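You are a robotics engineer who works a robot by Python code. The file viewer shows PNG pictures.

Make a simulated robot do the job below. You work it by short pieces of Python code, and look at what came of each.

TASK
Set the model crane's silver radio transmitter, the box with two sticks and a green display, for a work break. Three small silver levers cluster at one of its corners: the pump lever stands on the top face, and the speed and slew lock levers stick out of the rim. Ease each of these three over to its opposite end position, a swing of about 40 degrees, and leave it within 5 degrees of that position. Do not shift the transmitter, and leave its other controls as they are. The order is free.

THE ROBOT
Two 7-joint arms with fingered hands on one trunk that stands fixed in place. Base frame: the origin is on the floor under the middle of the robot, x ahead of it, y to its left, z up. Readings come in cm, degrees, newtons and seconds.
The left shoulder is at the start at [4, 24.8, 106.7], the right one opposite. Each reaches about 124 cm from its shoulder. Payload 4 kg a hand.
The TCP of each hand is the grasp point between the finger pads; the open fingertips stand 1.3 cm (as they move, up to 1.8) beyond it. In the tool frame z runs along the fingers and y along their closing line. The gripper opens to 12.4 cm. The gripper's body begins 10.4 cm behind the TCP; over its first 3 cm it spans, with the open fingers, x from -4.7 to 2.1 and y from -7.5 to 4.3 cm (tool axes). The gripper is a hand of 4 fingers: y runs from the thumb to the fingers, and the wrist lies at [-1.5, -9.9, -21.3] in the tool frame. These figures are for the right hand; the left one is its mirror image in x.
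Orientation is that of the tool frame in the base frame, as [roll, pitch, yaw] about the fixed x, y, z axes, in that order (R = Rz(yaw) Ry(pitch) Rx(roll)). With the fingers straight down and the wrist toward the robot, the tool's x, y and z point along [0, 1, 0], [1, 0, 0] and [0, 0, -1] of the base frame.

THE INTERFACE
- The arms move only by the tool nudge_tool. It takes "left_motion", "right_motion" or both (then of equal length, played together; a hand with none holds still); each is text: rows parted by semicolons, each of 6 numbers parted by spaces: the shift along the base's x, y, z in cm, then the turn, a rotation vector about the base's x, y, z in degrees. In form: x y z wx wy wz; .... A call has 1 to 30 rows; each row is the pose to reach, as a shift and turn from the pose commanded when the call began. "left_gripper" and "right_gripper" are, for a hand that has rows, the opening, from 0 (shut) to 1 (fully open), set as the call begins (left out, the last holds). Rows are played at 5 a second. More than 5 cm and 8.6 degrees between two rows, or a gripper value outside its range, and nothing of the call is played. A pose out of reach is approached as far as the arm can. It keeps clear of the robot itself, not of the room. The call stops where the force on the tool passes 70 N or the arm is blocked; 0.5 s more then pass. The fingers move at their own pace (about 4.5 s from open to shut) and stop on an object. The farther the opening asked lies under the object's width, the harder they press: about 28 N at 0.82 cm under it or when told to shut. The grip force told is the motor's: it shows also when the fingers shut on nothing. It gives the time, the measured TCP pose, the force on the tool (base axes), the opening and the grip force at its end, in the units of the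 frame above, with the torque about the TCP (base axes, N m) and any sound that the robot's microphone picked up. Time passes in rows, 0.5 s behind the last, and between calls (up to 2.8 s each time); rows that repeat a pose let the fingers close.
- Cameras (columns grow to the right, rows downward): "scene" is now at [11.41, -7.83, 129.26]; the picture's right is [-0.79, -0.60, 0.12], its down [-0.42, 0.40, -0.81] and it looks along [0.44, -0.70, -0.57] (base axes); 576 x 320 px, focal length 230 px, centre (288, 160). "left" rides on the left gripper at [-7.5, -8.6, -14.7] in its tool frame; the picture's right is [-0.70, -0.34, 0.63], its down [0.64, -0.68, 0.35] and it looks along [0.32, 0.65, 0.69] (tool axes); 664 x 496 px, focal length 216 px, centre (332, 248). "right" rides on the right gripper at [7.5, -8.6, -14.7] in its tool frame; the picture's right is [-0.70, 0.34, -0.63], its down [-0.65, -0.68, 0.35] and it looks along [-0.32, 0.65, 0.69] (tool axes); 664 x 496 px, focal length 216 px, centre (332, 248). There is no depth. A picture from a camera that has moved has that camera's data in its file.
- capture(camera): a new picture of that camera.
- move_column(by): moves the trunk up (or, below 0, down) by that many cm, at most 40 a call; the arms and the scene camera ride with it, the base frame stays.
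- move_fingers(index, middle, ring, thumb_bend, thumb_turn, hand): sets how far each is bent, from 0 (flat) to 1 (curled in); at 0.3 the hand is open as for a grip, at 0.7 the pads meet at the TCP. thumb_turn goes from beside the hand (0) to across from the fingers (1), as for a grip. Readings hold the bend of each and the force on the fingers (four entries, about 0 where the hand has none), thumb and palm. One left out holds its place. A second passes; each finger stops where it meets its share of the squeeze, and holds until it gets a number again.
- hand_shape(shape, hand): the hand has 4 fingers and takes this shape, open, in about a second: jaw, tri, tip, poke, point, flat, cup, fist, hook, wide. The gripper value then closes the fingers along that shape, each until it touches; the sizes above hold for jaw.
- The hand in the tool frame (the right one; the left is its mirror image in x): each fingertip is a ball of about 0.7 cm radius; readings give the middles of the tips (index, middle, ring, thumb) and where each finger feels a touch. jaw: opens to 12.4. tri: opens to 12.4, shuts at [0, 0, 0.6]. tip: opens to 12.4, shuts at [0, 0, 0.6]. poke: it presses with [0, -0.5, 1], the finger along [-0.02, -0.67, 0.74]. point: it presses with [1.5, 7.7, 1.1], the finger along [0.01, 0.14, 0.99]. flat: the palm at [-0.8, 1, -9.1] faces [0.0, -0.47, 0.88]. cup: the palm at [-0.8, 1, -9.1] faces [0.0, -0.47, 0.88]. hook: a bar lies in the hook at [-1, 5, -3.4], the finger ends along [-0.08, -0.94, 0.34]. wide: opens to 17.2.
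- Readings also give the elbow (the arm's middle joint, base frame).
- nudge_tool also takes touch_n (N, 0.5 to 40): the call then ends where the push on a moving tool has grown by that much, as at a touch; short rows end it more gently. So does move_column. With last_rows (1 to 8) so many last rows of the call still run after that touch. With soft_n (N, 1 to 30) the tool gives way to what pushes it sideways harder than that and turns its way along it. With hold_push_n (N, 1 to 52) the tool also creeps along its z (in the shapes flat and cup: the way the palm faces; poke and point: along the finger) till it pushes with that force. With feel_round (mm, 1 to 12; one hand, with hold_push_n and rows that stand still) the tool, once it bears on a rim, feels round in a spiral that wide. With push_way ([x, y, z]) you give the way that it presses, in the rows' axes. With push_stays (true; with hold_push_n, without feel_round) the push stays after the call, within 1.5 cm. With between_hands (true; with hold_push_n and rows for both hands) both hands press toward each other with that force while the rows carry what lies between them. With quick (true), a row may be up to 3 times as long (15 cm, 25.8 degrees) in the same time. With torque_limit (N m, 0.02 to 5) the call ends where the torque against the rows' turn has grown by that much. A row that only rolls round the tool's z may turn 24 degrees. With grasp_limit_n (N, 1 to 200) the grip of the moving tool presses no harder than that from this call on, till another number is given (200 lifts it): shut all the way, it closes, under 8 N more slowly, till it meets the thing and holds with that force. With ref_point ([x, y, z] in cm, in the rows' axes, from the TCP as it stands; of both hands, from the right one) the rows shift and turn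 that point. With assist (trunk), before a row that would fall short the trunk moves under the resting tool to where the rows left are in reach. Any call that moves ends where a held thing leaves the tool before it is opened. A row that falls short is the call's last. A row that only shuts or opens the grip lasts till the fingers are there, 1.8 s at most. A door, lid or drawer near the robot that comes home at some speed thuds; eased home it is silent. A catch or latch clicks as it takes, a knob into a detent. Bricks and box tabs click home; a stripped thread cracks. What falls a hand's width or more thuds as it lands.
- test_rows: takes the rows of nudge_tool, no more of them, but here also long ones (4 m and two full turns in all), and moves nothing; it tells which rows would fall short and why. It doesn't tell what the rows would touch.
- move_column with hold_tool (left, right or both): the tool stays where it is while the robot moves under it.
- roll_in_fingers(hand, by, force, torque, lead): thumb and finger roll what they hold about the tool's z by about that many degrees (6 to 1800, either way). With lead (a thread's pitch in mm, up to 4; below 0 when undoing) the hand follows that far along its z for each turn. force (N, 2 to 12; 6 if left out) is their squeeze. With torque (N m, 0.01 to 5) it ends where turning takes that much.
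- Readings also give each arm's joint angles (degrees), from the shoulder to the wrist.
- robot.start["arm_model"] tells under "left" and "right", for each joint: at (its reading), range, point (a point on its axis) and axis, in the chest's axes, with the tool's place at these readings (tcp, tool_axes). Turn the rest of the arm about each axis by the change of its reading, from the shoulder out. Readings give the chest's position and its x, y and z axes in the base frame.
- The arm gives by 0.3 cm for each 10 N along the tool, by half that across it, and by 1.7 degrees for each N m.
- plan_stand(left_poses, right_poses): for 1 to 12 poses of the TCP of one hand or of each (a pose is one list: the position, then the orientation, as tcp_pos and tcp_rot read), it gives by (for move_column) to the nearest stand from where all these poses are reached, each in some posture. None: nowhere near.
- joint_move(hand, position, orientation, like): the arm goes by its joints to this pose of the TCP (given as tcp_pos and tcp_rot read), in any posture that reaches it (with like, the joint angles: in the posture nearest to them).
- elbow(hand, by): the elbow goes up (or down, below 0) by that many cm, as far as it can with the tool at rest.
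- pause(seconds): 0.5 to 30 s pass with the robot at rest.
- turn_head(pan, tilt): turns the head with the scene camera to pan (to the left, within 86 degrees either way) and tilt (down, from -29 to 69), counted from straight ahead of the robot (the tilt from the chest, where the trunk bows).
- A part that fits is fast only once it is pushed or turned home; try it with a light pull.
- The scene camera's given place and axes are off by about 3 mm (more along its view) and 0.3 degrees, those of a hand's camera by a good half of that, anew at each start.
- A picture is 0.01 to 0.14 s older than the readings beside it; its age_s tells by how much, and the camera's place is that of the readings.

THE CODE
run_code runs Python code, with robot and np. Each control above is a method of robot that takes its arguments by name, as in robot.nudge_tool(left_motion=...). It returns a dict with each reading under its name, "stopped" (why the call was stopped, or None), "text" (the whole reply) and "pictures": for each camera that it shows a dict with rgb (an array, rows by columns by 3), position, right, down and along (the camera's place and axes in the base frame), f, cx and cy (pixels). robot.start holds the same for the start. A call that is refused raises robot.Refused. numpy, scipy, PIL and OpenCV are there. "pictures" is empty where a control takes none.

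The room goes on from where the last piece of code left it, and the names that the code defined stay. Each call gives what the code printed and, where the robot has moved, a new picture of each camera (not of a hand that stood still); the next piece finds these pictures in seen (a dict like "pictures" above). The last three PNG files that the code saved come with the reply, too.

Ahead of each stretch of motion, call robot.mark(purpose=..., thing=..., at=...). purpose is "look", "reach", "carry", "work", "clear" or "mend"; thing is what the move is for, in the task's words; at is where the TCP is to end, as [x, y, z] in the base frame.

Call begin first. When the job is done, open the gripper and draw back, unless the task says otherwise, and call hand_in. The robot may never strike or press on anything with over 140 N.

Request:
begin()

```text
The code runs in /workdir/runs/start0.
time: 0.0
left_tcp_pos: [86.95, -1.33, 91.37]
left_tcp_rot: [-179.9, -0.2, 90.1]
left_force: [0.7, 0.5, 0.1]
left_wrist_torque: [0.02, -0.03, 0.03]
left_gripper_width: 12.37
left_grasp_force: 0.0
left_shape: jaw
left_bend: [0.3, 0.3, 0.3, 0.3, 0.98]
left_finger forces: [0.0, 0.0, 0.0, 0.0, 0.0, 0.0]
left_fingertips: [[-0.81, 6.89, 0.49], [0.88, 6.92, 0.52], [2.63, 6.95, -0.05], [-0.05, -6.87, 0.1]]
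left_joint angles: [69.2, 6.8, -37.1, 88.6, 19.8, -103.3, 37.9]
left_elbow: [50.47, 28.71, 84.04]
right_tcp_pos: [53.15, -72.36, 90.9]
right_tcp_rot: [-179.9, 0.0, 90.0]
right_force: [0.1, 0.8, 0.6]
right_wrist_torque: [-0.03, 0.02, 0.01]
right_gripper_width: 12.38
right_grasp_force: 0.2
right_shape: jaw
right_bend: [0.3, 0.3, 0.3, 0.3, 0.98]
right_finger forces: [0.0, 0.0, 0.1, 0.1, 0.0, 0.0]
right_fingertips: [[0.78, 6.94, 0.46], [-0.85, 6.88, 0.48], [-2.57, 6.96, 0.07], [-0.06, -6.8, 0.1]]
right_joint angles: [36.3, 116.6, -41.6, 111.4, 105.3, -35.1, 5.0]
right_elbow: [-3.53, -72.46, 126.63]
trunk travel left (down, up): [-23.0, 24.7]
chest position: [0.42, -0.6, 107.09]
chest axes: [[0.9885, 0.001, -0.1511], [-0.0004, 1.0, 0.0043], [0.1511, -0.0042, 0.9885]]
head pan, tilt: [-53.5, 29.6]
at 0 s; pictures: scene, right, left
```

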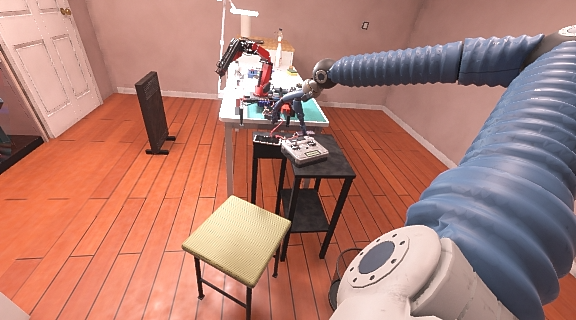

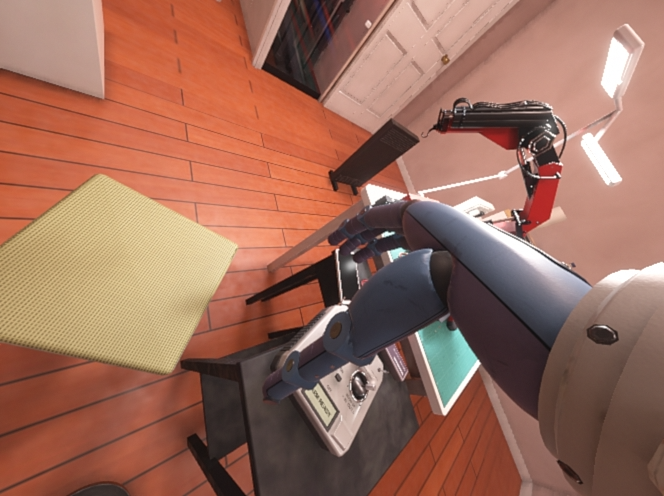

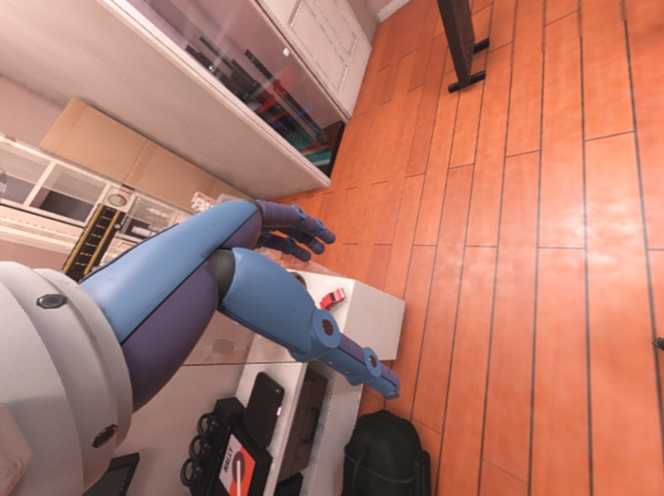

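```python
from PIL import Image
import cv2
print(robot.start.keys())
P=robot.start['pictures']
for k,v in P.items():
    print(k,{a:b for a,b in v.items() if a!='rgb'})
def crop(p,box,s,name):
    im=Image.fromarray(p['rgb'].astype(np.uint8)).crop(box)
    im=im.resize((int(im.width*s),int(im.height*s)),Image.BICUBIC); im.save(name)
crop(P['scene'],(240,90,360,190),8,'a.png')
crop(P['right'],(250,280,430,470),5,'b.png')
print(robot.start['arm_model'])
```

```text
dict_keys(['stopped', 'text', 'time', 'left_tcp_pos', 'left_tcp_rot', 'left_force', 'left_wrist_torque', 'left_gripper_width', 'left_grasp_force', 'left_shape', 'left_bend', 'left_finger forces', 'left_fingertips', 'left_joint angles', 'left_elbow', 'right_tcp_pos', 'right_tcp_rot', 'right_force', 'right_wrist_torque', 'right_gripper_width', 'right_grasp_force', 'right_shape', 'right_bend', 'right_finger forces', 'right_fingertips', 'right_joint angles', 'right_elbow', 'trunk travel left (down, up)', 'chest position', 'chest axes', 'head pan, tilt', 'pictures', 'arm_model'])
scene {'position': array([ 11.41,  -7.83, 129.26]), 'right': array([-0.7943, -0.5958,  0.1189]), 'down': array([-0.422 ,  0.4003, -0.8134]), 'along': array([ 0.437 , -0.6962, -0.5694]), 'f': 229.5, 'cx': 288.0, 'cy': 160.0, 'age_s': 0.027}
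right {'position': array([ 44.52, -64.93, 105.72]), 'right': array([ 0.3389, -0.6963,  0.6327]), 'down': array([-0.6805, -0.6458, -0.3462]), 'along': array([ 0.6497, -0.3132, -0.6927]), 'f': 216.0, 'cx': 332.0, 'cy': 248.0, 'age_s': 0.03}
left {'position': array([ 78.36,  -8.79, 105.98]), 'right': array([-0.3376, -0.6955, -0.6343]), 'down': array([-0.6823,  0.6451, -0.3441]), 'along': array([ 0.6485,  0.3166, -0.6922]), 'f': 216.0, 'cx': 332.0, 'cy': 248.0, 'age_s': 0.031}
{'left': {'at': [69.2, 6.76, -37.12, 88.57, 19.76, -103.26, 37.93], 'range': [[-66.0, 170.0], [-23.0, 147.0], [-147.0, 147.0], [2.0, 144.0], [-164.0, 164.0], [-115.0, 115.0], [-172.0, 172.0]], 'point': [[3.52, 16.74, 0.08], [3.53, 25.27, 0.04], [18.03, 27.07, -5.41], [53.15, 29.1, -15.47], [62.19, 20.46, -5.82], [74.24, 1.1, 17.52], [78.19, 1.07, 13.69]], 'axis': [[-0.0007, -1.0, 0.0043], [0.3511, 0.0038, 0.9363], [-0.9299, -0.1157, 0.3492], [-0.1245, -0.7943, -0.5946], [-0.3693, 0.5933, -0.7153], [-0.4285, -0.7917, -0.4355], [-0.7179, 0.0057, 0.6961]], 'slides': [False, False, False, False, False, False, False], 'tcp': [87.32, -0.55, -2.0], 'tool_axes': [[0.0007, 1.0, -0.0074], [0.988, 0.0005, 0.1544], [0.1544, -0.0074, -0.988]]}, 'right': {'at': [36.34, 116.55, -41.56, 111.36, 105.28, -35.07, 5.02], 'range': [[-66.0, 170.0], [-23.0, 147.0], [-147.0, 147.0], [2.0, 144.0], [-164.0, 164.0], [-115.0, 115.0], [-172.0, 172.0]], 'point': [[3.5, -15.81, 0.22], [3.5, -24.35, 0.25], [-0.67, -38.27, 5.91], [-6.9, -71.86, 19.01], [8.61, -74.55, 17.76], [40.79, -72.97, 12.56], [44.74, -73.0, 8.73]], 'axis': [[-0.0007, -1.0, 0.0043], [-0.8029, -0.002, -0.5961], [-0.267, -0.8928, 0.3627], [0.1339, 0.3384, 0.9314], [0.986, 0.0484, -0.1593], [0.0602, -0.9957, 0.0702], [0.7178, -0.0057, -0.6962]], 'slides': [False, False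, False, False, False, False, False], 'tcp': [53.87, -71.63, -6.99], 'tool_axes': [[0.0007, 1.0, -0.0074], [0.988, 0.0005, 0.1543], [0.1543, -0.0075, -0.988]]}}
at 0 s; pictures: a.png, b.png
```

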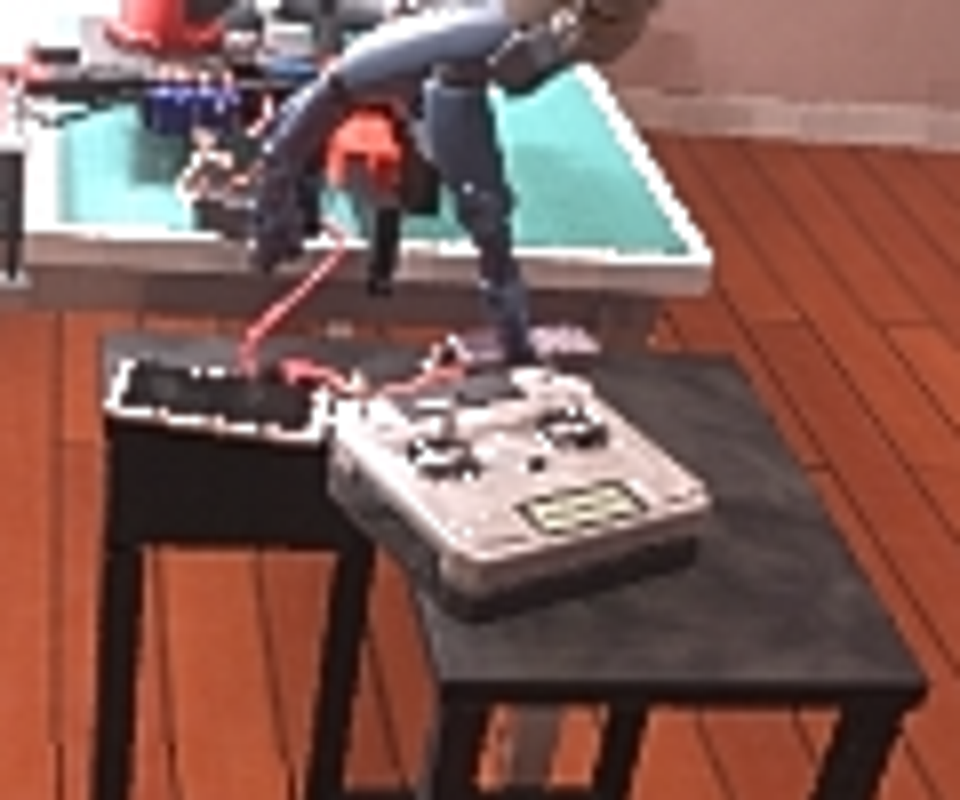

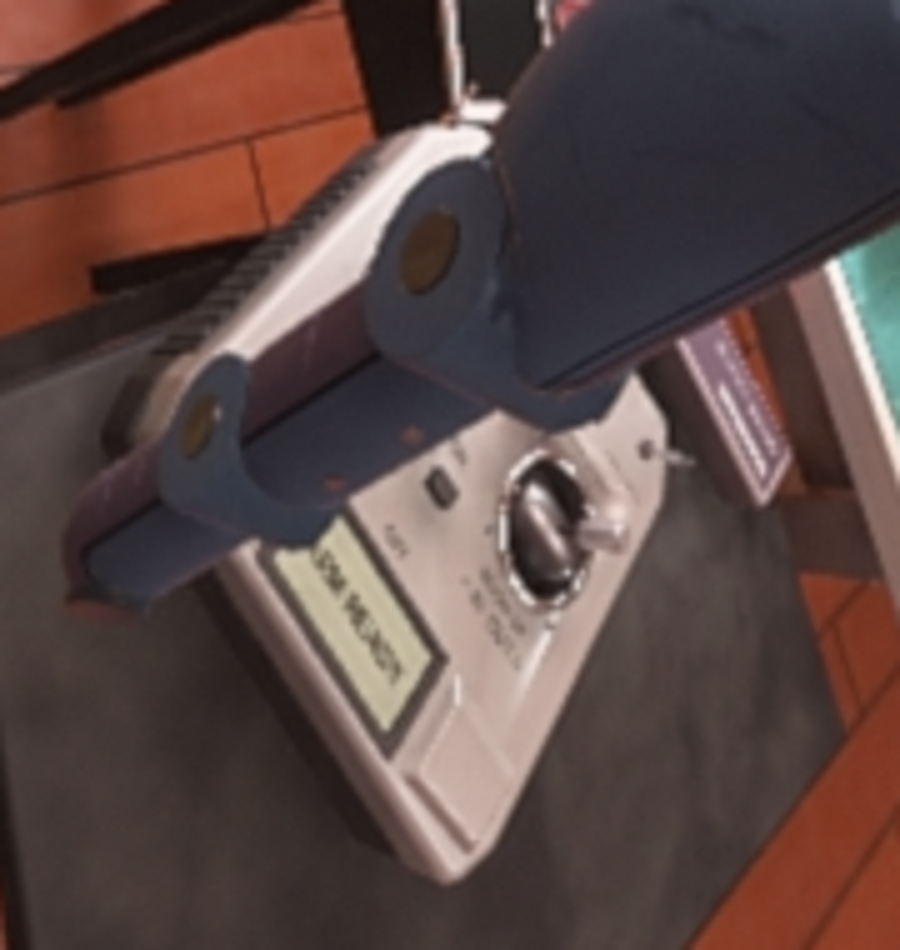

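```python
from scipy.spatial.transform import Rotation as Rot
np.set_printoptions(precision=2,suppress=True)
def ray(p,u,v):
    d=p['along']+p['right']*(u-p['cx'])/p['f']+p['down']*(v-p['cy'])/p['f']
    return np.array(p['position'],float),d/np.linalg.norm(d)
def tri(obs):
    A=np.zeros((3,3));b=np.zeros(3);R=[]
    for p,u,v in obs:
        o,d=ray(p,u,v);M=np.eye(3)-np.outer(d,d);A+=M;b+=M@o;R.append((o,M))
    x=np.linalg.solve(A,b)
    return x,[round(float(np.linalg.norm(M@(x-o))),2) for o,M in R]
def proj(p,x):
    d=np.array(x,float)-p['position'];z=d@p['along']
    return np.array([p['cx']+p['f']*(d@p['right'])/z,p['cy']+p['f']*(d@p['down'])/z]).T
def onz(p,u,v,z):
    o,d=ray(p,u,v);return o+d*(z-o[2])/d[2]
S0,R0=P['scene'],P['right']
s=lambda x,y:(S0,240+x/8,90+y/8)
r=lambda x,y:(R0,250+x/5,280+y/5)
print('near right',tri([s(708,497),r(450,868)]))
print('disp br',tri([s(648,512),r(388,758)]))
print('disp tr',tri([s(622,478),r(447,655)]))
print('power',tri([s(537,463),r(440,487)]))
print('stick r',tri([s(573,430),r(540,530)]))
print('far left',tri([s(335,425),r(440,130)]))
print('table fr',tri([s(733,355),r(845,735)]))
```

```text
near right (array([ 45.05, -96.1 ,  72.97]), [0.09, 0.09])
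disp br (array([ 46.85, -92.63,  72.69]), [0.32, 0.32])
disp tr (array([ 49.72, -93.8 ,  73.04]), [0.03, 0.03])
power (array([ 53.94, -91.28,  73.2 ]), [0.22, 0.22])
stick r (array([ 54.56, -96.23,  73.18]), [0.16, 0.16])
far left (array([ 65.72, -87.07,  72.01]), [0.28, 0.28])
table fr (array([  56.1 , -122.93,   68.14]), [0.32, 0.32])
at 0 s; pictures: none, as the robot has not moved
```

```python
def rect(p,z,x0,x1,y0,y1,s,name=None,grid=5):
    # image up = +x, image left = +y
    H=int((x1-x0)*s);W=int((y1-y0)*s)
    X=x1-(np.arange(H)+.5)/s;Y=y1-(np.arange(W)+.5)/s
    XX,YY=np.meshgrid(X,Y,indexing='ij')
    pts=np.stack([XX,YY,np.full_like(XX,z)],-1).reshape(-1,3)
    uv=proj(p,pts).reshape(H,W,2).astype(np.float32)-0.5
    im=cv2.remap(p['rgb'].astype(np.uint8),uv[...,0],uv[...,1],cv2.INTER_CUBIC)
    if grid:
        for x in range(int(np.ceil(x0/grid)*grid),int(x1)+1,grid):
            v=int((x1-x)*s);cv2.line(im,(0,v),(12,v),(0,255,0),1);cv2.putText(im,str(x),(14,v+4),0,0.4,(0,255,0))
            for y in range(int(np.ceil(y0/grid)*grid),int(y1)+1,grid):
                u=int((y1-y)*s);cv2.circle(im,(u,v),1,(0,255,0),-1)
        for y in range(int(np.ceil(y0/grid)*grid),int(y1)+1,grid):
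            u=int((y1-y)*s);cv2.line(im,(u,0),(u,12),(0,255,0),1);cv2.putText(im,str(y),(u-12,24),0,0.4,(0,255,0))
    if name: Image.fromarray(im).save(name)
    return im
a=rect(S0,73,35,85,-115,-65,14);b=rect(R0,73,35,85,-115,-65,14)
Image.fromarray(np.hstack([a,b])).save('a.png')
crop(R0,(300,230,400,330),9,'b.png')
```

```text
at 0 s; pictures: a.png, b.png
```

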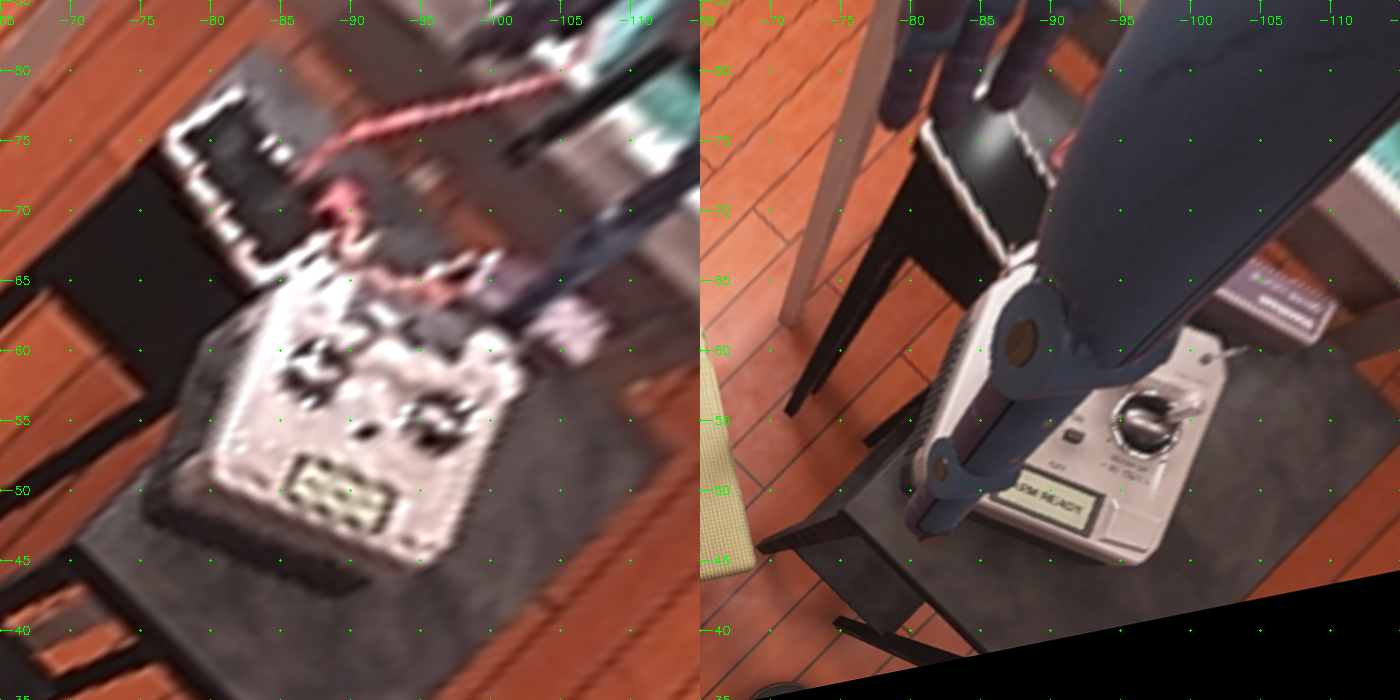

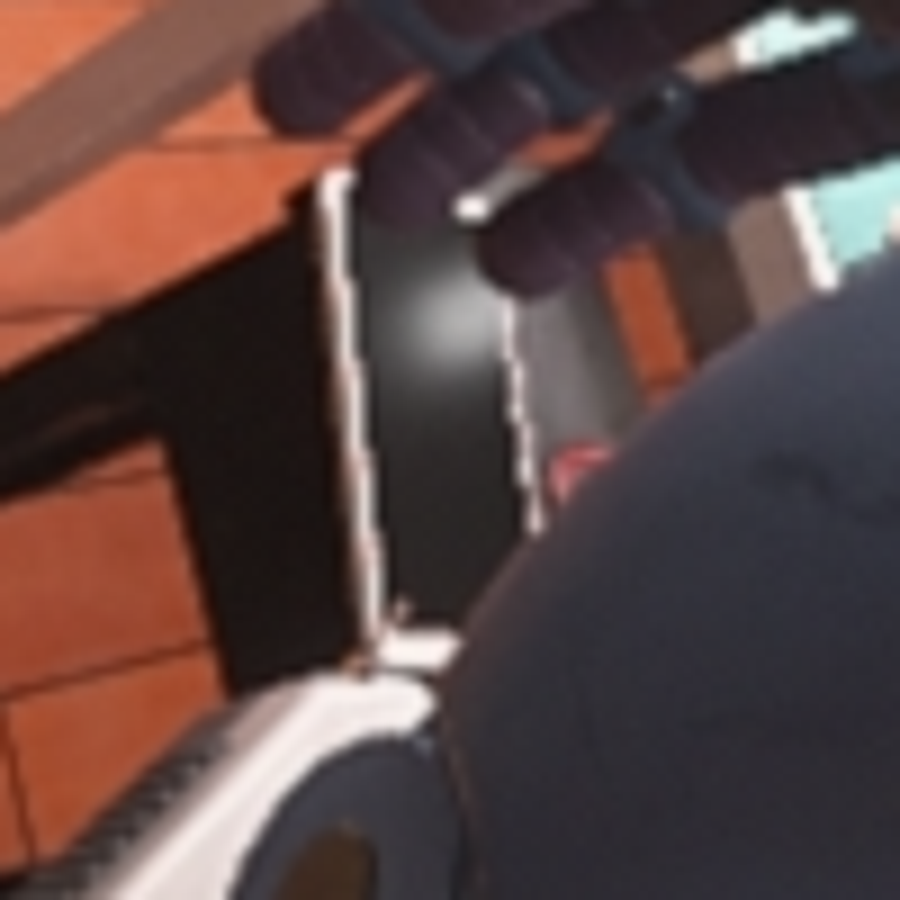

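```python
robot.mark(purpose="reach",thing="levers of the radio transmitter",at=[53.15,-72.36,90.9])
o=robot.hand_shape(shape="point",hand="right")
print(o['text'])
R1=robot.capture(camera="right")['pictures']['right']
crop(R1,(260,270,420,430),6,'a.png')
```

```text
time: 1.6
left_tcp_pos: [86.99, -1.34, 91.38]
left_tcp_rot: [-179.9, -0.2, 90.2]
left_force: [0.3, 0.3, -0.2]
left_wrist_torque: [0.0, -0.01, 0.0]
left_gripper_width: 12.37
left_grasp_force: 0.1
left_shape: jaw
left_bend: [0.3, 0.3, 0.3, 0.3, 0.98]
left_finger forces: [0.0, 0.1, 0.1, 0.0, 0.0, 0.0]
left_fingertips: [[-0.81, 6.89, 0.49], [0.88, 6.92, 0.52], [2.63, 6.95, -0.05], [-0.05, -6.87, 0.1]]
left_joint angles: [69.2, 6.8, -37.1, 88.5, 19.8, -103.3, 37.9]
left_elbow: [50.73, 28.55, 84.23]
right_tcp_pos: [53.03, -72.48, 90.95]
right_tcp_rot: [-179.9, 0.0, 90.0]
right_force: [0.4, -0.3, 0.5]
right_wrist_torque: [0.0, 0.0, -0.02]
right_gripper_width: 0.04
right_grasp_force: 0.0
right_shape: point
right_bend: [0.24, 0.97, 0.98, 1.0, 0.87]
right_finger forces: [0.0, 0.0, 0.1, 0.0, 0.0, 0.0]
right_fingertips: [[1.56, 7.95, 0.38], [-0.89, -1.29, -6.35], [-2.36, -1.4, -7.25], [2.15, 5.12, -3.09]]
right_joint angles: [36.4, 116.6, -41.7, 111.4, 105.4, -35.1, 4.9]
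right_elbow: [-3.53, -72.46, 126.63]
trunk travel left (down, up): [-23.0, 24.7]
chest position: [0.42, -0.6, 107.1]
chest axes: [[0.9885, 0.0007, -0.151], [0.0, 1.0, 0.0043], [0.151, -0.0043, 0.9885]]
head pan, tilt: [-53.5, 29.6]
at 2 s; pictures: scene, right, a.png
```

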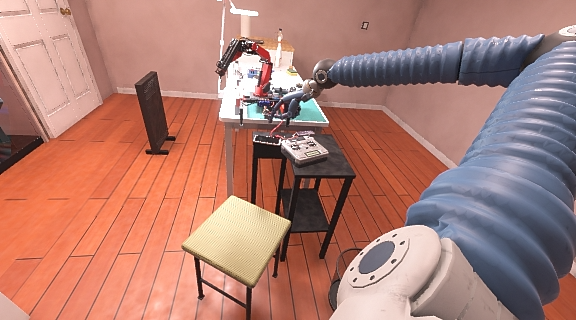

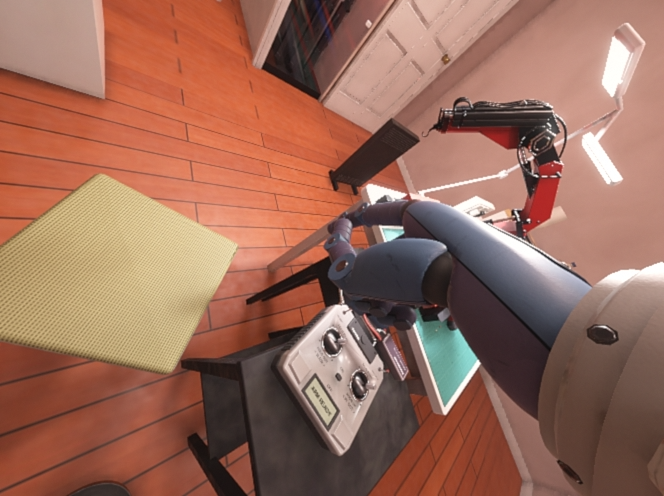

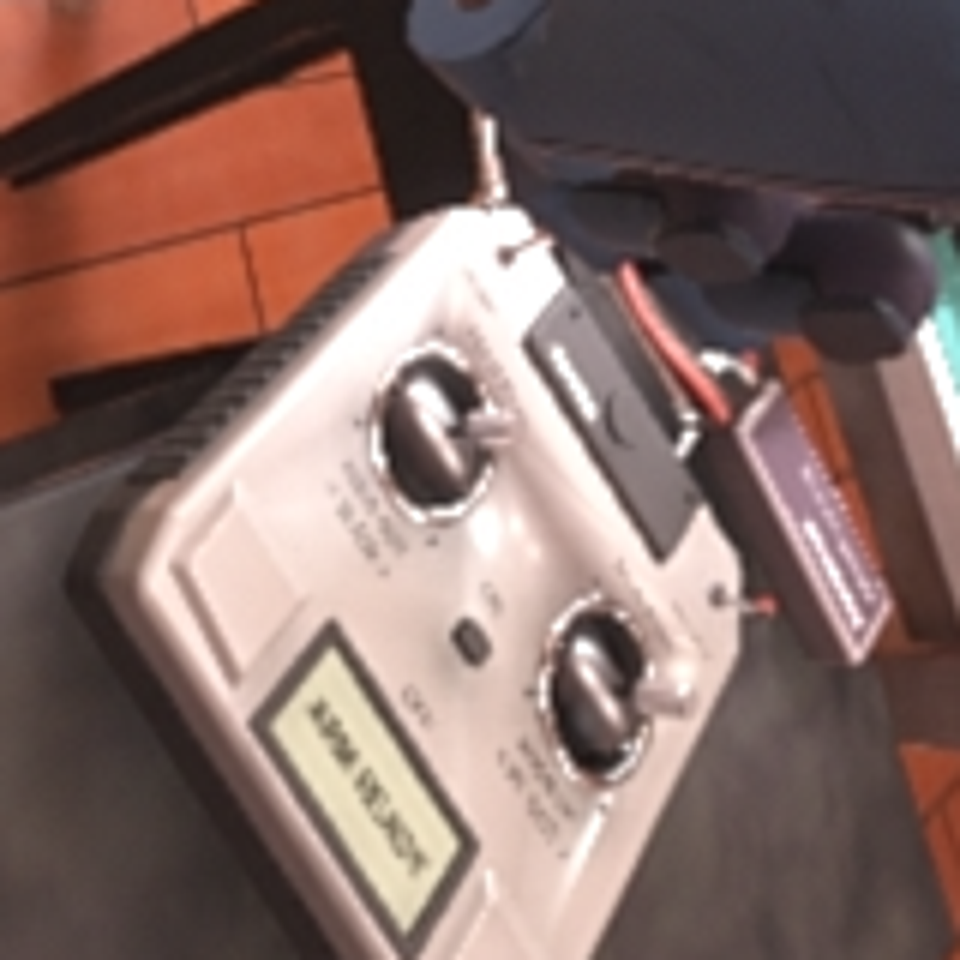

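```python
S1=seen['scene']
crop(S1,(240,110,340,180),10,'a.png')
r1=lambda x,y:(R1,260+x/6,270+y/6)
print('stick L top',tri([s(438,405),r1(500,425)]))
print('phone corner',tri([s(108,405),(R0,300+335/9,230+175/9)]))
for n,xy in dict(pump=(506,256),red=(718,597),sl=(432,435),sr=(595,690),pw=(470,641),d1=(335,620),d2=(478,845),d3=(246,722)).items():
    print(n,onz(*r1(*xy),73))
def Rof(rot): return Rot.from_euler('xyz',rot,degrees=True)
def Rtool(az,tilt=0,side=0):
    # az: azimuth of tool y; tilt: fingers swing toward forward; side: about forward axis
    base=Rot.from_matrix(np.array([[0,1,0],[1,0,0],[0,0,-1.]]).T)
    return Rot.from_euler('z',az,degrees=True)*Rot.from_euler('x',side,degrees=True)*Rot.from_euler('y',-tilt,degrees=True)*base
CAM=np.array([7.5,-8.6,-14.7])
cur=dict(p=np.array(o['right_tcp_pos']),R=Rof(o['right_tcp_rot']))
def rows_to(p0,Ra,p1,Rb,n,ease=True):
    w=(Rb*Ra.inv()).as_rotvec(degrees=True);out=[]
    for i in range(1,n+1):
        t=i/n
        if ease: t=0.5*t+0.5*(3*t*t-2*t**3)
        out.append(np.r_[(p1-p0)*t,w*t])
    return out
fmt=lambda rows:'; '.join(' '.join('%.3f'%x for x in r_) for r_ in rows)
Rl=Rtool(-70,30)
pl=np.array([67.5,-77.5,88.0])-Rl.apply(CAM)
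print(pl,Rl.as_euler('xyz',degrees=True))
rows=rows_to(cur['p'],cur['R'],pl,Rl,13)
print(robot.test_rows(right_motion=fmt(rows))['text'])
```

```text
stick L top (array([ 58.56, -87.48,  76.5 ]), [0.62, 0.62])
phone corner (array([ 81.27, -83.62,  67.79]), [0.21, 0.21])
pump [ 64.5  -88.64  73.  ]
red [  59.38 -101.45   73.  ]
sl [ 58.11 -88.21  73.  ]
sr [ 54.68 -96.96  73.  ]
pw [ 53.87 -91.82  73.  ]
d1 [ 52.43 -87.21  73.  ]
d2 [ 49.65 -94.09  73.  ]
d3 [ 49.39 -85.76  73.  ]
[ 65.51 -93.97  79.57] [150.   0.  20.]
every row is in reach
right fingertips at the last pose, as now bent (base frame): [[69.3, -99.8, 83.4], [63.2, -90.0, 84.7], [61.6, -90.1, 85.4], [68.5, -95.8, 85.1]]
at 2 s; pictures: scene, a.png
```

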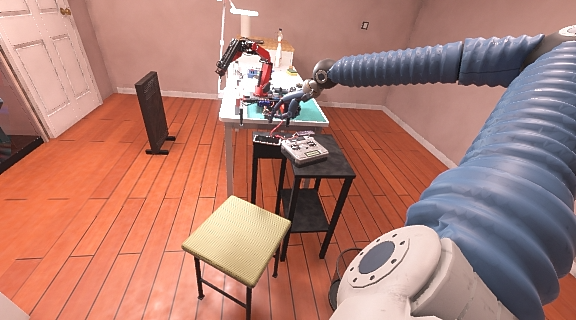

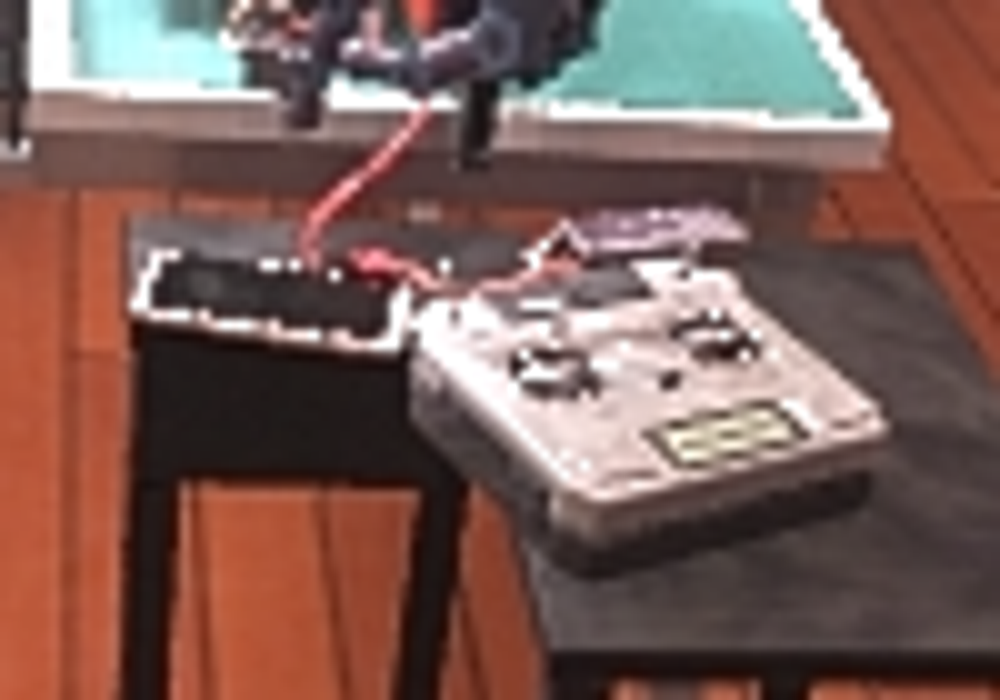

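```python
a=tri([(S1,328.5,122.5),(R1,444,414)]);b=tri([(S1,219,119),(R1,366,186)])
print('crane table edge',a,b)
e=(b[0]-a[0])[:2];e/=np.linalg.norm(e);d=np.array([69.3,-99.8])-a[0][:2]
dist=abs(e[0]*d[1]-e[1]*d[0]);print('clear of crane table',dist)
def show(o):
    print('t',o['time'],'stopped',o['stopped'])
    for k in ['tcp_pos','tcp_rot','force','wrist_torque','bend','finger forces','fingertips','joint angles','elbow']: print(' ',k,o['right_'+k])
    for k in o:
        if k not in robot.start: print(' ',k,o[k])
    print('  index tip',tip(o))
def tip(o): return np.array(o['right_tcp_pos'])+Rof(o['right_tcp_rot']).apply(o['right_fingertips'][0])
if dist>8:
    robot.mark(purpose="reach",thing="levers of the radio transmitter",at=list(map(float,pl)))
    o=robot.nudge_tool(right_motion=fmt(rows))
    cur=dict(p=pl.copy(),R=Rl)
    show(o)
    R2=robot.capture(camera="right")['pictures']['right']
    c=proj(R2,[65.5,-87,72.5]);print(c)
    box2=(int(c[0])-80,int(c[1])-80,int(c[0])+80,int(c[1])+80);print(box2)
    crop(R2,box2,6,'a.png')
```

```text
crane table edge (array([  58.85, -120.72,   75.46]), [0.28, 0.28]) (array([105.01, -81.18,  72.23]), [0.24, 0.24])
clear of crane table 9.088100931148341
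t 5.4 stopped None
  tcp_pos [65.44, -93.73, 79.77]
  tcp_rot [149.9, 0.2, 20.0]
  force [0.8, -0.5, 0.7]
  wrist_torque [0.0, -0.01, 0.02]
  bend [0.25, 1.0, 1.0, 1.0, 0.9]
  finger forces [0.0, 0.0, 0.0, 0.0, 0.0, 0.0]
  fingertips [[1.51, 7.55, 0.48], [-0.93, -1.07, -7.03], [-2.39, -1.3, -7.62], [1.91, 4.76, -3.12]]
  joint angles [34.6, 85.0, -35.6, 92.2, 16.1, -72.9, 92.9]
  elbow [9.88, -76.06, 102.07]
  right joints allow a turn about the tool's z of [100.0, -70.0]
  index tip [ 69.19 -99.57  83.14]
[206.84 408.91]
(126, 328, 286, 488)
at 5 s; pictures: scene, right, a.png
```

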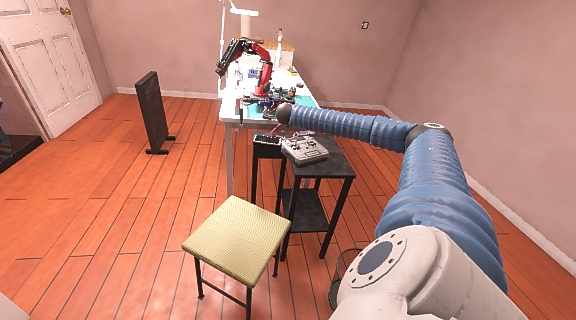

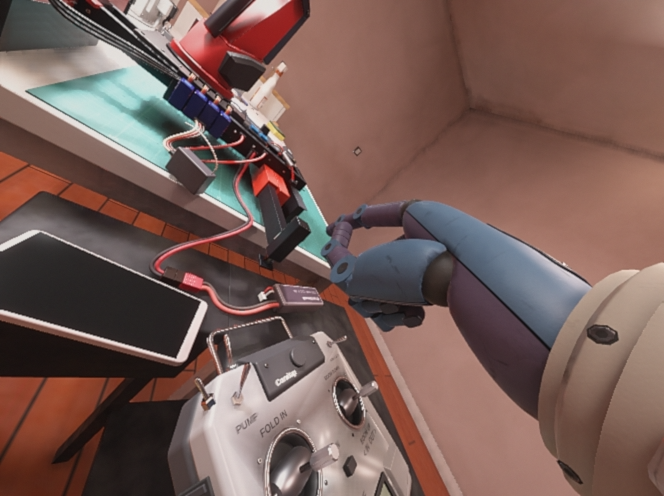

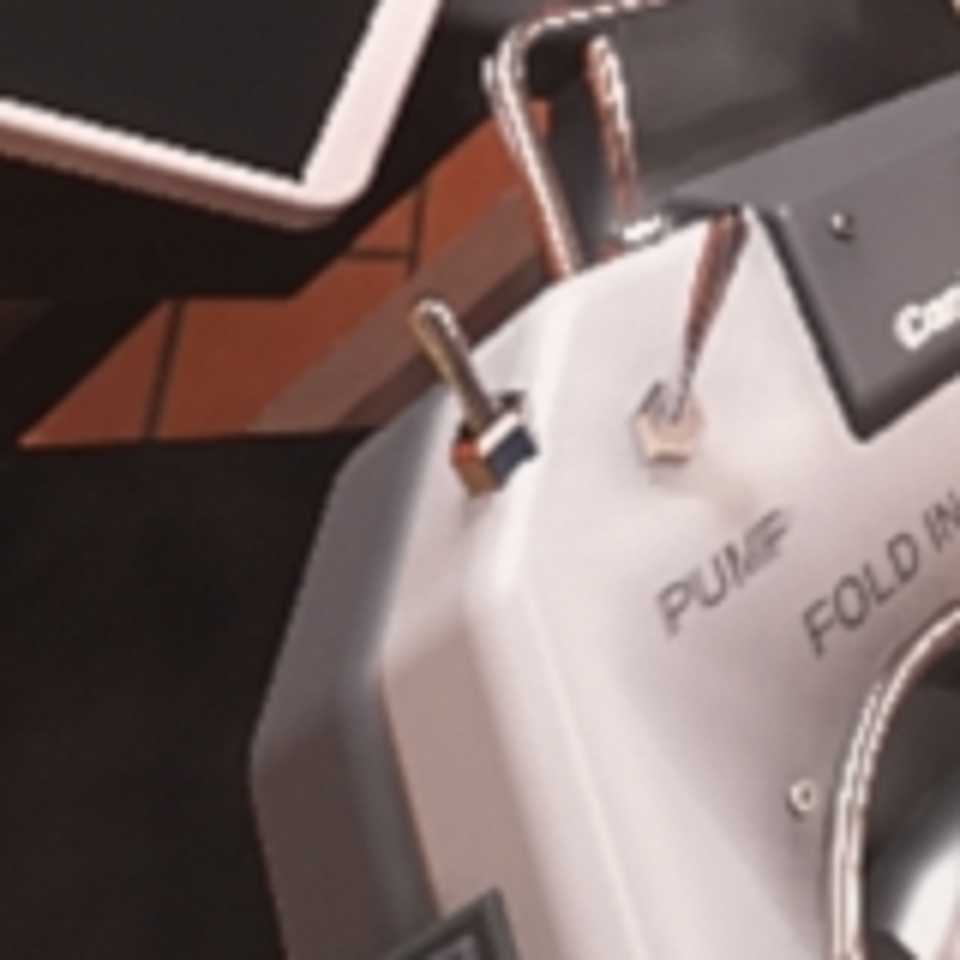

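```python
def grab(n=6,cam='right'):
    L=[robot.capture(camera=cam)['pictures'][cam] for _ in range(n)]
    p=dict(L[-1]);p['rgb']=np.mean([l['rgb'].astype(float) for l in L],0).round().astype(np.uint8)
    p['f32']=np.mean([l['rgb'].astype(np.float32) for l in L],0)
    print('pos spread',np.ptp([l['position'] for l in L],axis=0),'noise',np.std([l['rgb'].astype(float) for l in L],0).mean())
    return p
R2=grab()
print(R2['position'])
def virt(p,c,span=10,N=900,name=None,up=(0,0,1)):
    c=np.array(c,float);a=c-p['position'];D=np.linalg.norm(a);a/=D
    r_=np.cross(a,up);r_/=np.linalg.norm(r_);d=np.cross(a,r_)
    f=N*D/span
    uu,vv=np.meshgrid(np.arange(N)+.5,np.arange(N)+.5)
    pts=p['position']+a+((uu-N/2)/f)[...,None]*r_+((vv-N/2)/f)[...,None]*d
    uv=proj(p,pts.reshape(-1,3)).reshape(N,N,2).astype(np.float32)-0.5
    im=cv2.remap(p['rgb'].astype(np.uint8),uv[...,0],uv[...,1],cv2.INTER_LANCZOS4)
    q=dict(rgb=im,position=p['position'],right=r_,down=d,along=a,f=f,cx=N/2,cy=N/2)
    if name: Image.fromarray(im).save(name)
    return q
V2=virt(R2,[66,-88,72.5],10,900,'a.png')
W2=virt(R2,[63,-93,72.5],30,1000,'b.png')
V1=virt(R1,[66,-88,72.5],10,900,'c.png')
```

```text
pos spread [0. 0. 0.] noise 3.16462598608936
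[ 67.68 -77.41  88.28]
at 5 s; pictures: a.png, b.png, c.png
```

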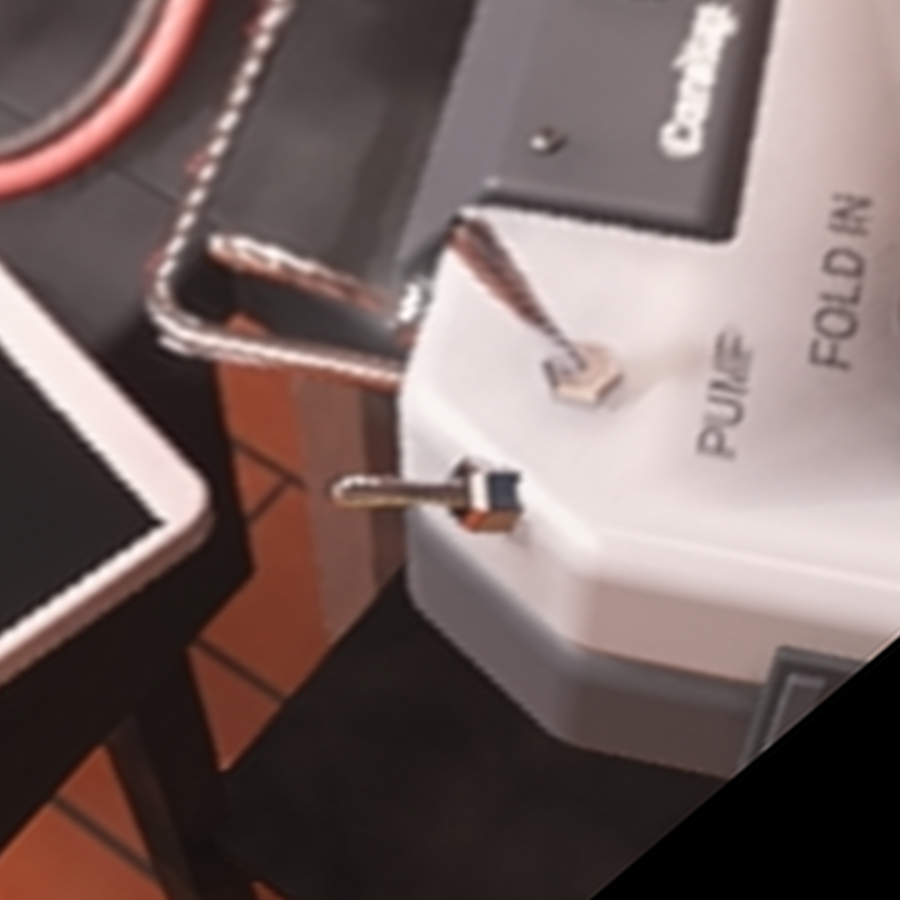

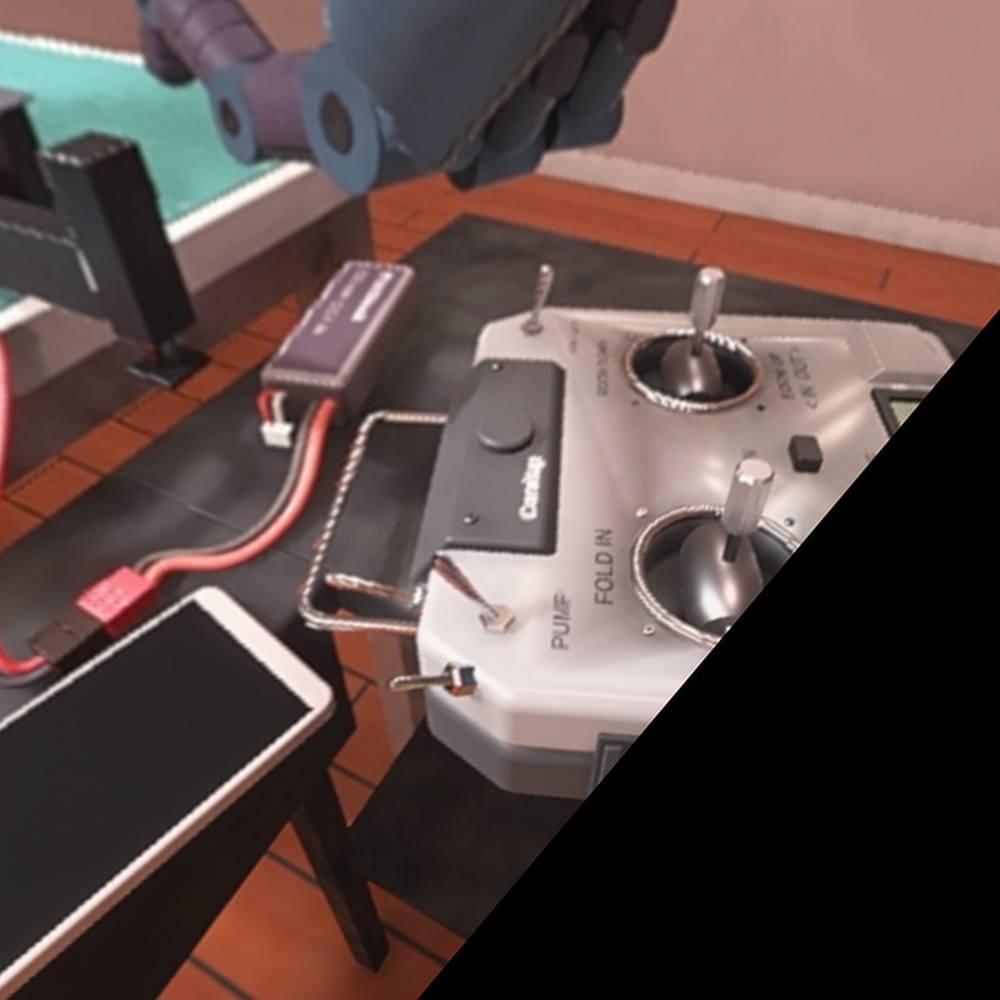

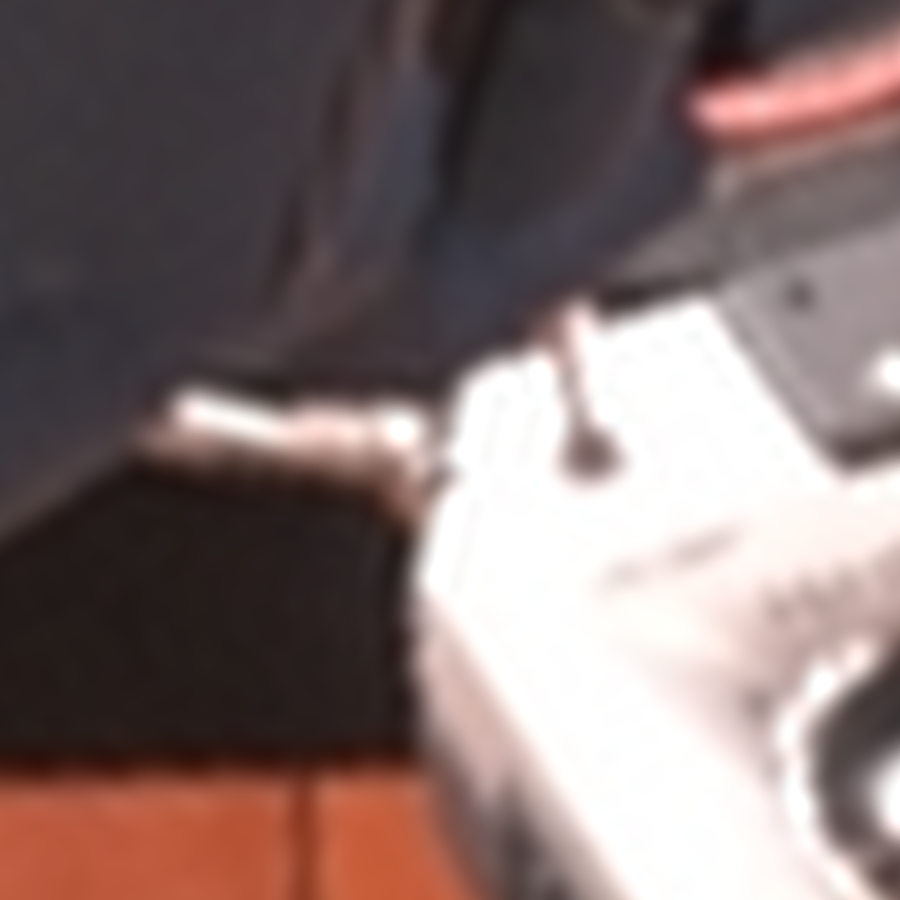

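```python
print('pump base',tri([(V2,583,372),(V1,590,455)]))
print('pump tip',tri([(V2,467,225),(V1,560,318)]))
print('screw',tri([(V2,545,138),(V1,798,293)]))
print('plate corner',tri([(V2,733,240),(V1,848,470)]))
print('red base',tri([(W2,533,327),r1(718,597)]))
print('red tip',tri([(W2,546,270),r1(768,604)]))
print('screw2',tri([(W2,497,367),r1(690,497)]))
print('power',tri([(W2,806,447),r1(472,641)]))
print('stickL',tri([(W2,755,470),r1(505,428)]))
print('stickR',tri([(W2,711,273),r1(683,700)]))
print('scr a',tri([(W2,650,630),r1(359,423)]))
print('scr b',tri([(W2,790,522),r1(432,541)]))
print('short tip?',tri([(V2,345,490),(V1,385,485)]))
rect(R2,73,52,74,-104,-80,40,'a.png',grid=2)
```

```text
pump base (array([ 64.44, -88.5 ,  73.07]), [0.07, 0.07])
pump tip (array([ 65.53, -89.42,  74.19]), [0.26, 0.26])
screw (array([ 64.25, -91.81,  73.32]), [0.05, 0.05])
plate corner (array([ 62.28, -90.27,  72.97]), [0.12, 0.12])
red base (array([  59.27, -101.2 ,   73.11]), [0.09, 0.09])
red tip (array([  58.99, -100.82,   75.55]), [0.07, 0.07])
screw2 (array([ 61.43, -98.73,  73.33]), [0.1, 0.1])
power (array([ 53.77, -91.52,  73.5 ]), [0.03, 0.03])
stickL (array([ 58.15, -88.25,  76.38]), [0.12, 0.12])
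stickR (array([ 54.71, -96.96,  76.58]), [0.07, 0.07])
scr a (array([ 59.03, -89.24,  68.39]), [0.59, 0.59])
scr b (array([ 55.55, -89.36,  73.01]), [0.05, 0.05])
short tip? (array([ 67.18, -88.35,  71.04]), [0.22, 0.22])
at 5 s; pictures: a.png
```

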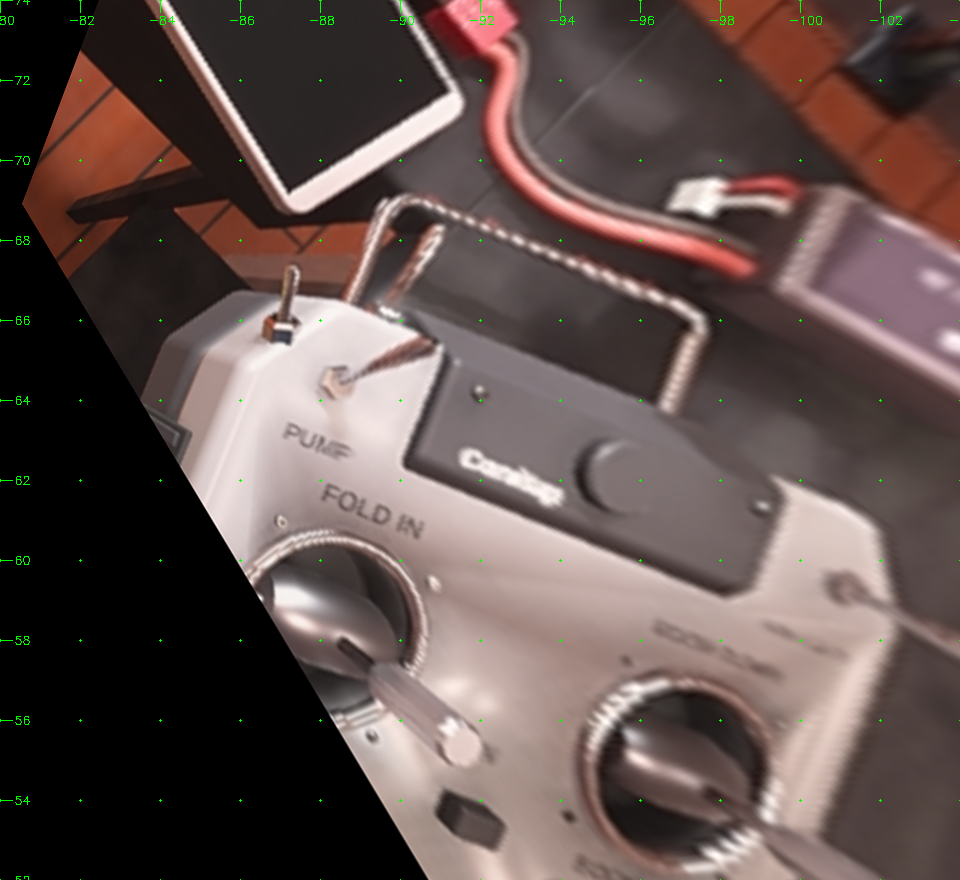

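```python
az0=np.radians(-22.15)
U=np.array([np.cos(az0),np.sin(az0),0]);L=np.array([-np.sin(az0),np.cos(az0),0]);Z=np.array([0,0,1.])
O=np.array([64.44,-88.5,73.0]);B=np.array([U,L,Z])
loc=lambda x:(np.array(x)-O)@B.T
wld=lambda q:O+np.array(q,float)@B
def onpl(p,u,v,x0,n):
    o_,d=ray(p,u,v);return o_+d*((x0-o_)@n)/(d@n)
print('cam',loc(R2['position']))
pb=onz(V2,583,372,73.07);print('pump base',loc(pb))
t=onpl(V2,466,222,pb,L);d=loc(t)-loc(pb);print('pump tip',loc(t),np.linalg.norm(d),np.degrees(np.arctan2(d[0],d[2])))
for n,xy in dict(c1=(418,385),c2=(600,530),side=(890,560),far=(455,245)).items(): print(n,loc(onz(V2,*xy,72.9)))
for zz in (71.2,):
  for n,xy in dict(s1=(405,490),s2=(575,643),s3=(755,685)).items(): print(n,loc(onz(V2,*xy,zz)))
for zb in (72.4,72.1,71.8):
    b=onz(V2,470,494,zb)
    for a_ in (35,45):
        nn=np.cos(np.radians(a_))*U+np.sin(np.radians(a_))*L
        t=onpl(V2,346,491,b,np.cross(nn,Z));d=t-b
        print('short',zb,a_,loc(b),loc(t),np.linalg.norm(d).round(2),np.degrees(np.arcsin(d[2]/np.linalg.norm(d))).round(1))
    t=onz(V2,346,491,zb);d=loc(t)-loc(b);print('  horiz',d,np.degrees(np.arctan2(d[1],d[0])))
    b=onz(V2,398,306,zb)
    t=onpl(V2,222,248,b,L);d=t-b
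    print('long',zb,loc(b),loc(t),np.linalg.norm(d).round(2),np.degrees(np.arcsin(d[2]/np.linalg.norm(d))).round(1))
    t=onz(V2,222,248,zb);d=loc(t)-loc(b);print('  horiz',d,np.degrees(np.arctan2(d[1],d[0])))
# handle by symmetry about l=-6.86
for zz in (71,70.5,70,69.5):
    print('handle',zz,[loc(onz(W2,*xy,zz)) for xy in [(415,628),(320,620),(445,420),(385,415),(335,510)]])
Va=virt(R2,wld([1.2,2.0,-0.5]),4,900,'a.png')
Vb=virt(R2,wld([3.2,-0.7,-0.5]),4,900,'b.png')
Vc=virt(R2,wld([0.4,0,1]),4,900,'c.png')
```

```text
cam [-1.18 11.49 15.28]
pump base [-0.03  0.08  0.07]
pump tip [1.32 0.08 2.2 ] 2.5141191457675993 32.285082058722836
c1 [ 1.74  0.55 -0.1 ]
c2 [-0.57  1.95 -0.1 ]
side [-3.57  1.62 -0.1 ]
far [ 1.8  -1.54 -0.1 ]
s1 [ 1.85  0.87 -1.8 ]
s2 [-0.5   2.41 -1.8 ]
s3 [-2.52  2.47 -1.8 ]
short 72.4 35 [ 0.92  1.5  -0.6 ] [2.07 2.31 0.27] 1.65 31.8
short 72.4 45 [ 0.92  1.5  -0.6 ] [1.98 2.56 0.69] 1.97 40.7
  horiz [1.34 0.27 0.  ] 11.488609772043814
long 72.4 [ 2.34 -0.89 -0.6 ] [ 4.47 -0.89 -0.11] 2.18 12.9
  horiz [ 2.3  -0.39  0.  ] -9.621609621995935
short 72.1 35 [ 0.96  1.32 -0.9 ] [ 2.14  2.14 -0.01] 1.68 31.8
short 72.1 45 [ 0.96  1.32 -0.9 ] [2.04 2.39 0.41] 2.01 40.7
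  horiz [1.36 0.28 0.  ] 11.488609772043977
long 72.1 [ 2.41 -1.12 -0.9 ] [ 4.57 -1.12 -0.41] 2.22 12.9
  horiz [ 2.35 -0.4   0.  ] -9.621609621996054
short 71.8 35 [ 1.    1.13 -1.2 ] [ 2.2   1.96 -0.3 ] 1.71 31.8
short 71.8 45 [ 1.    1.13 -1.2 ] [2.1  2.23 0.13] 2.05 40.7
  horiz [1.39 0.28 0.  ] 11.488609772043587
long 71.8 [ 2.47 -1.35 -1.2 ] [ 4.68 -1.35 -0.7 ] 2.26 12.9
  horiz [ 2.39 -0.41  0.  ] -9.621609621996054
handle 71 [array([ 2.39, -0.91, -2.  ]), array([ 5.11, -0.92, -2.  ]), array([  2.93, -10.28,  -2.  ]), array([  5.19, -10.36,  -2.  ]), array([ 5.79, -5.28, -2.  ])]
handle 70.5 [array([ 2.49, -1.26, -2.5 ]), array([ 5.29, -1.28, -2.5 ]), array([  3.05, -10.91,  -2.5 ]), array([  5.38, -11.  ,  -2.5 ]), array([ 5.99, -5.77, -2.5 ])]
handle 70 [array([ 2.59, -1.62, -3.  ]), array([ 5.47, -1.64, -3.  ]), array([  3.17, -11.54,  -3.  ]), array([  5.56, -11.63,  -3.  ]), array([ 6.19, -6.25, -3.  ])]
handle 69.5 [array([ 2.7 , -1.98, -3.5 ]), array([ 5.65, -2.  , -3.5 ]), array([  3.29, -12.17,  -3.5 ]), array([  5.75, -12.26,  -3.5 ]), array([ 6.39, -6.74, -3.5 ])]
at 5 s; pictures: a.png, b.png, c.png
```

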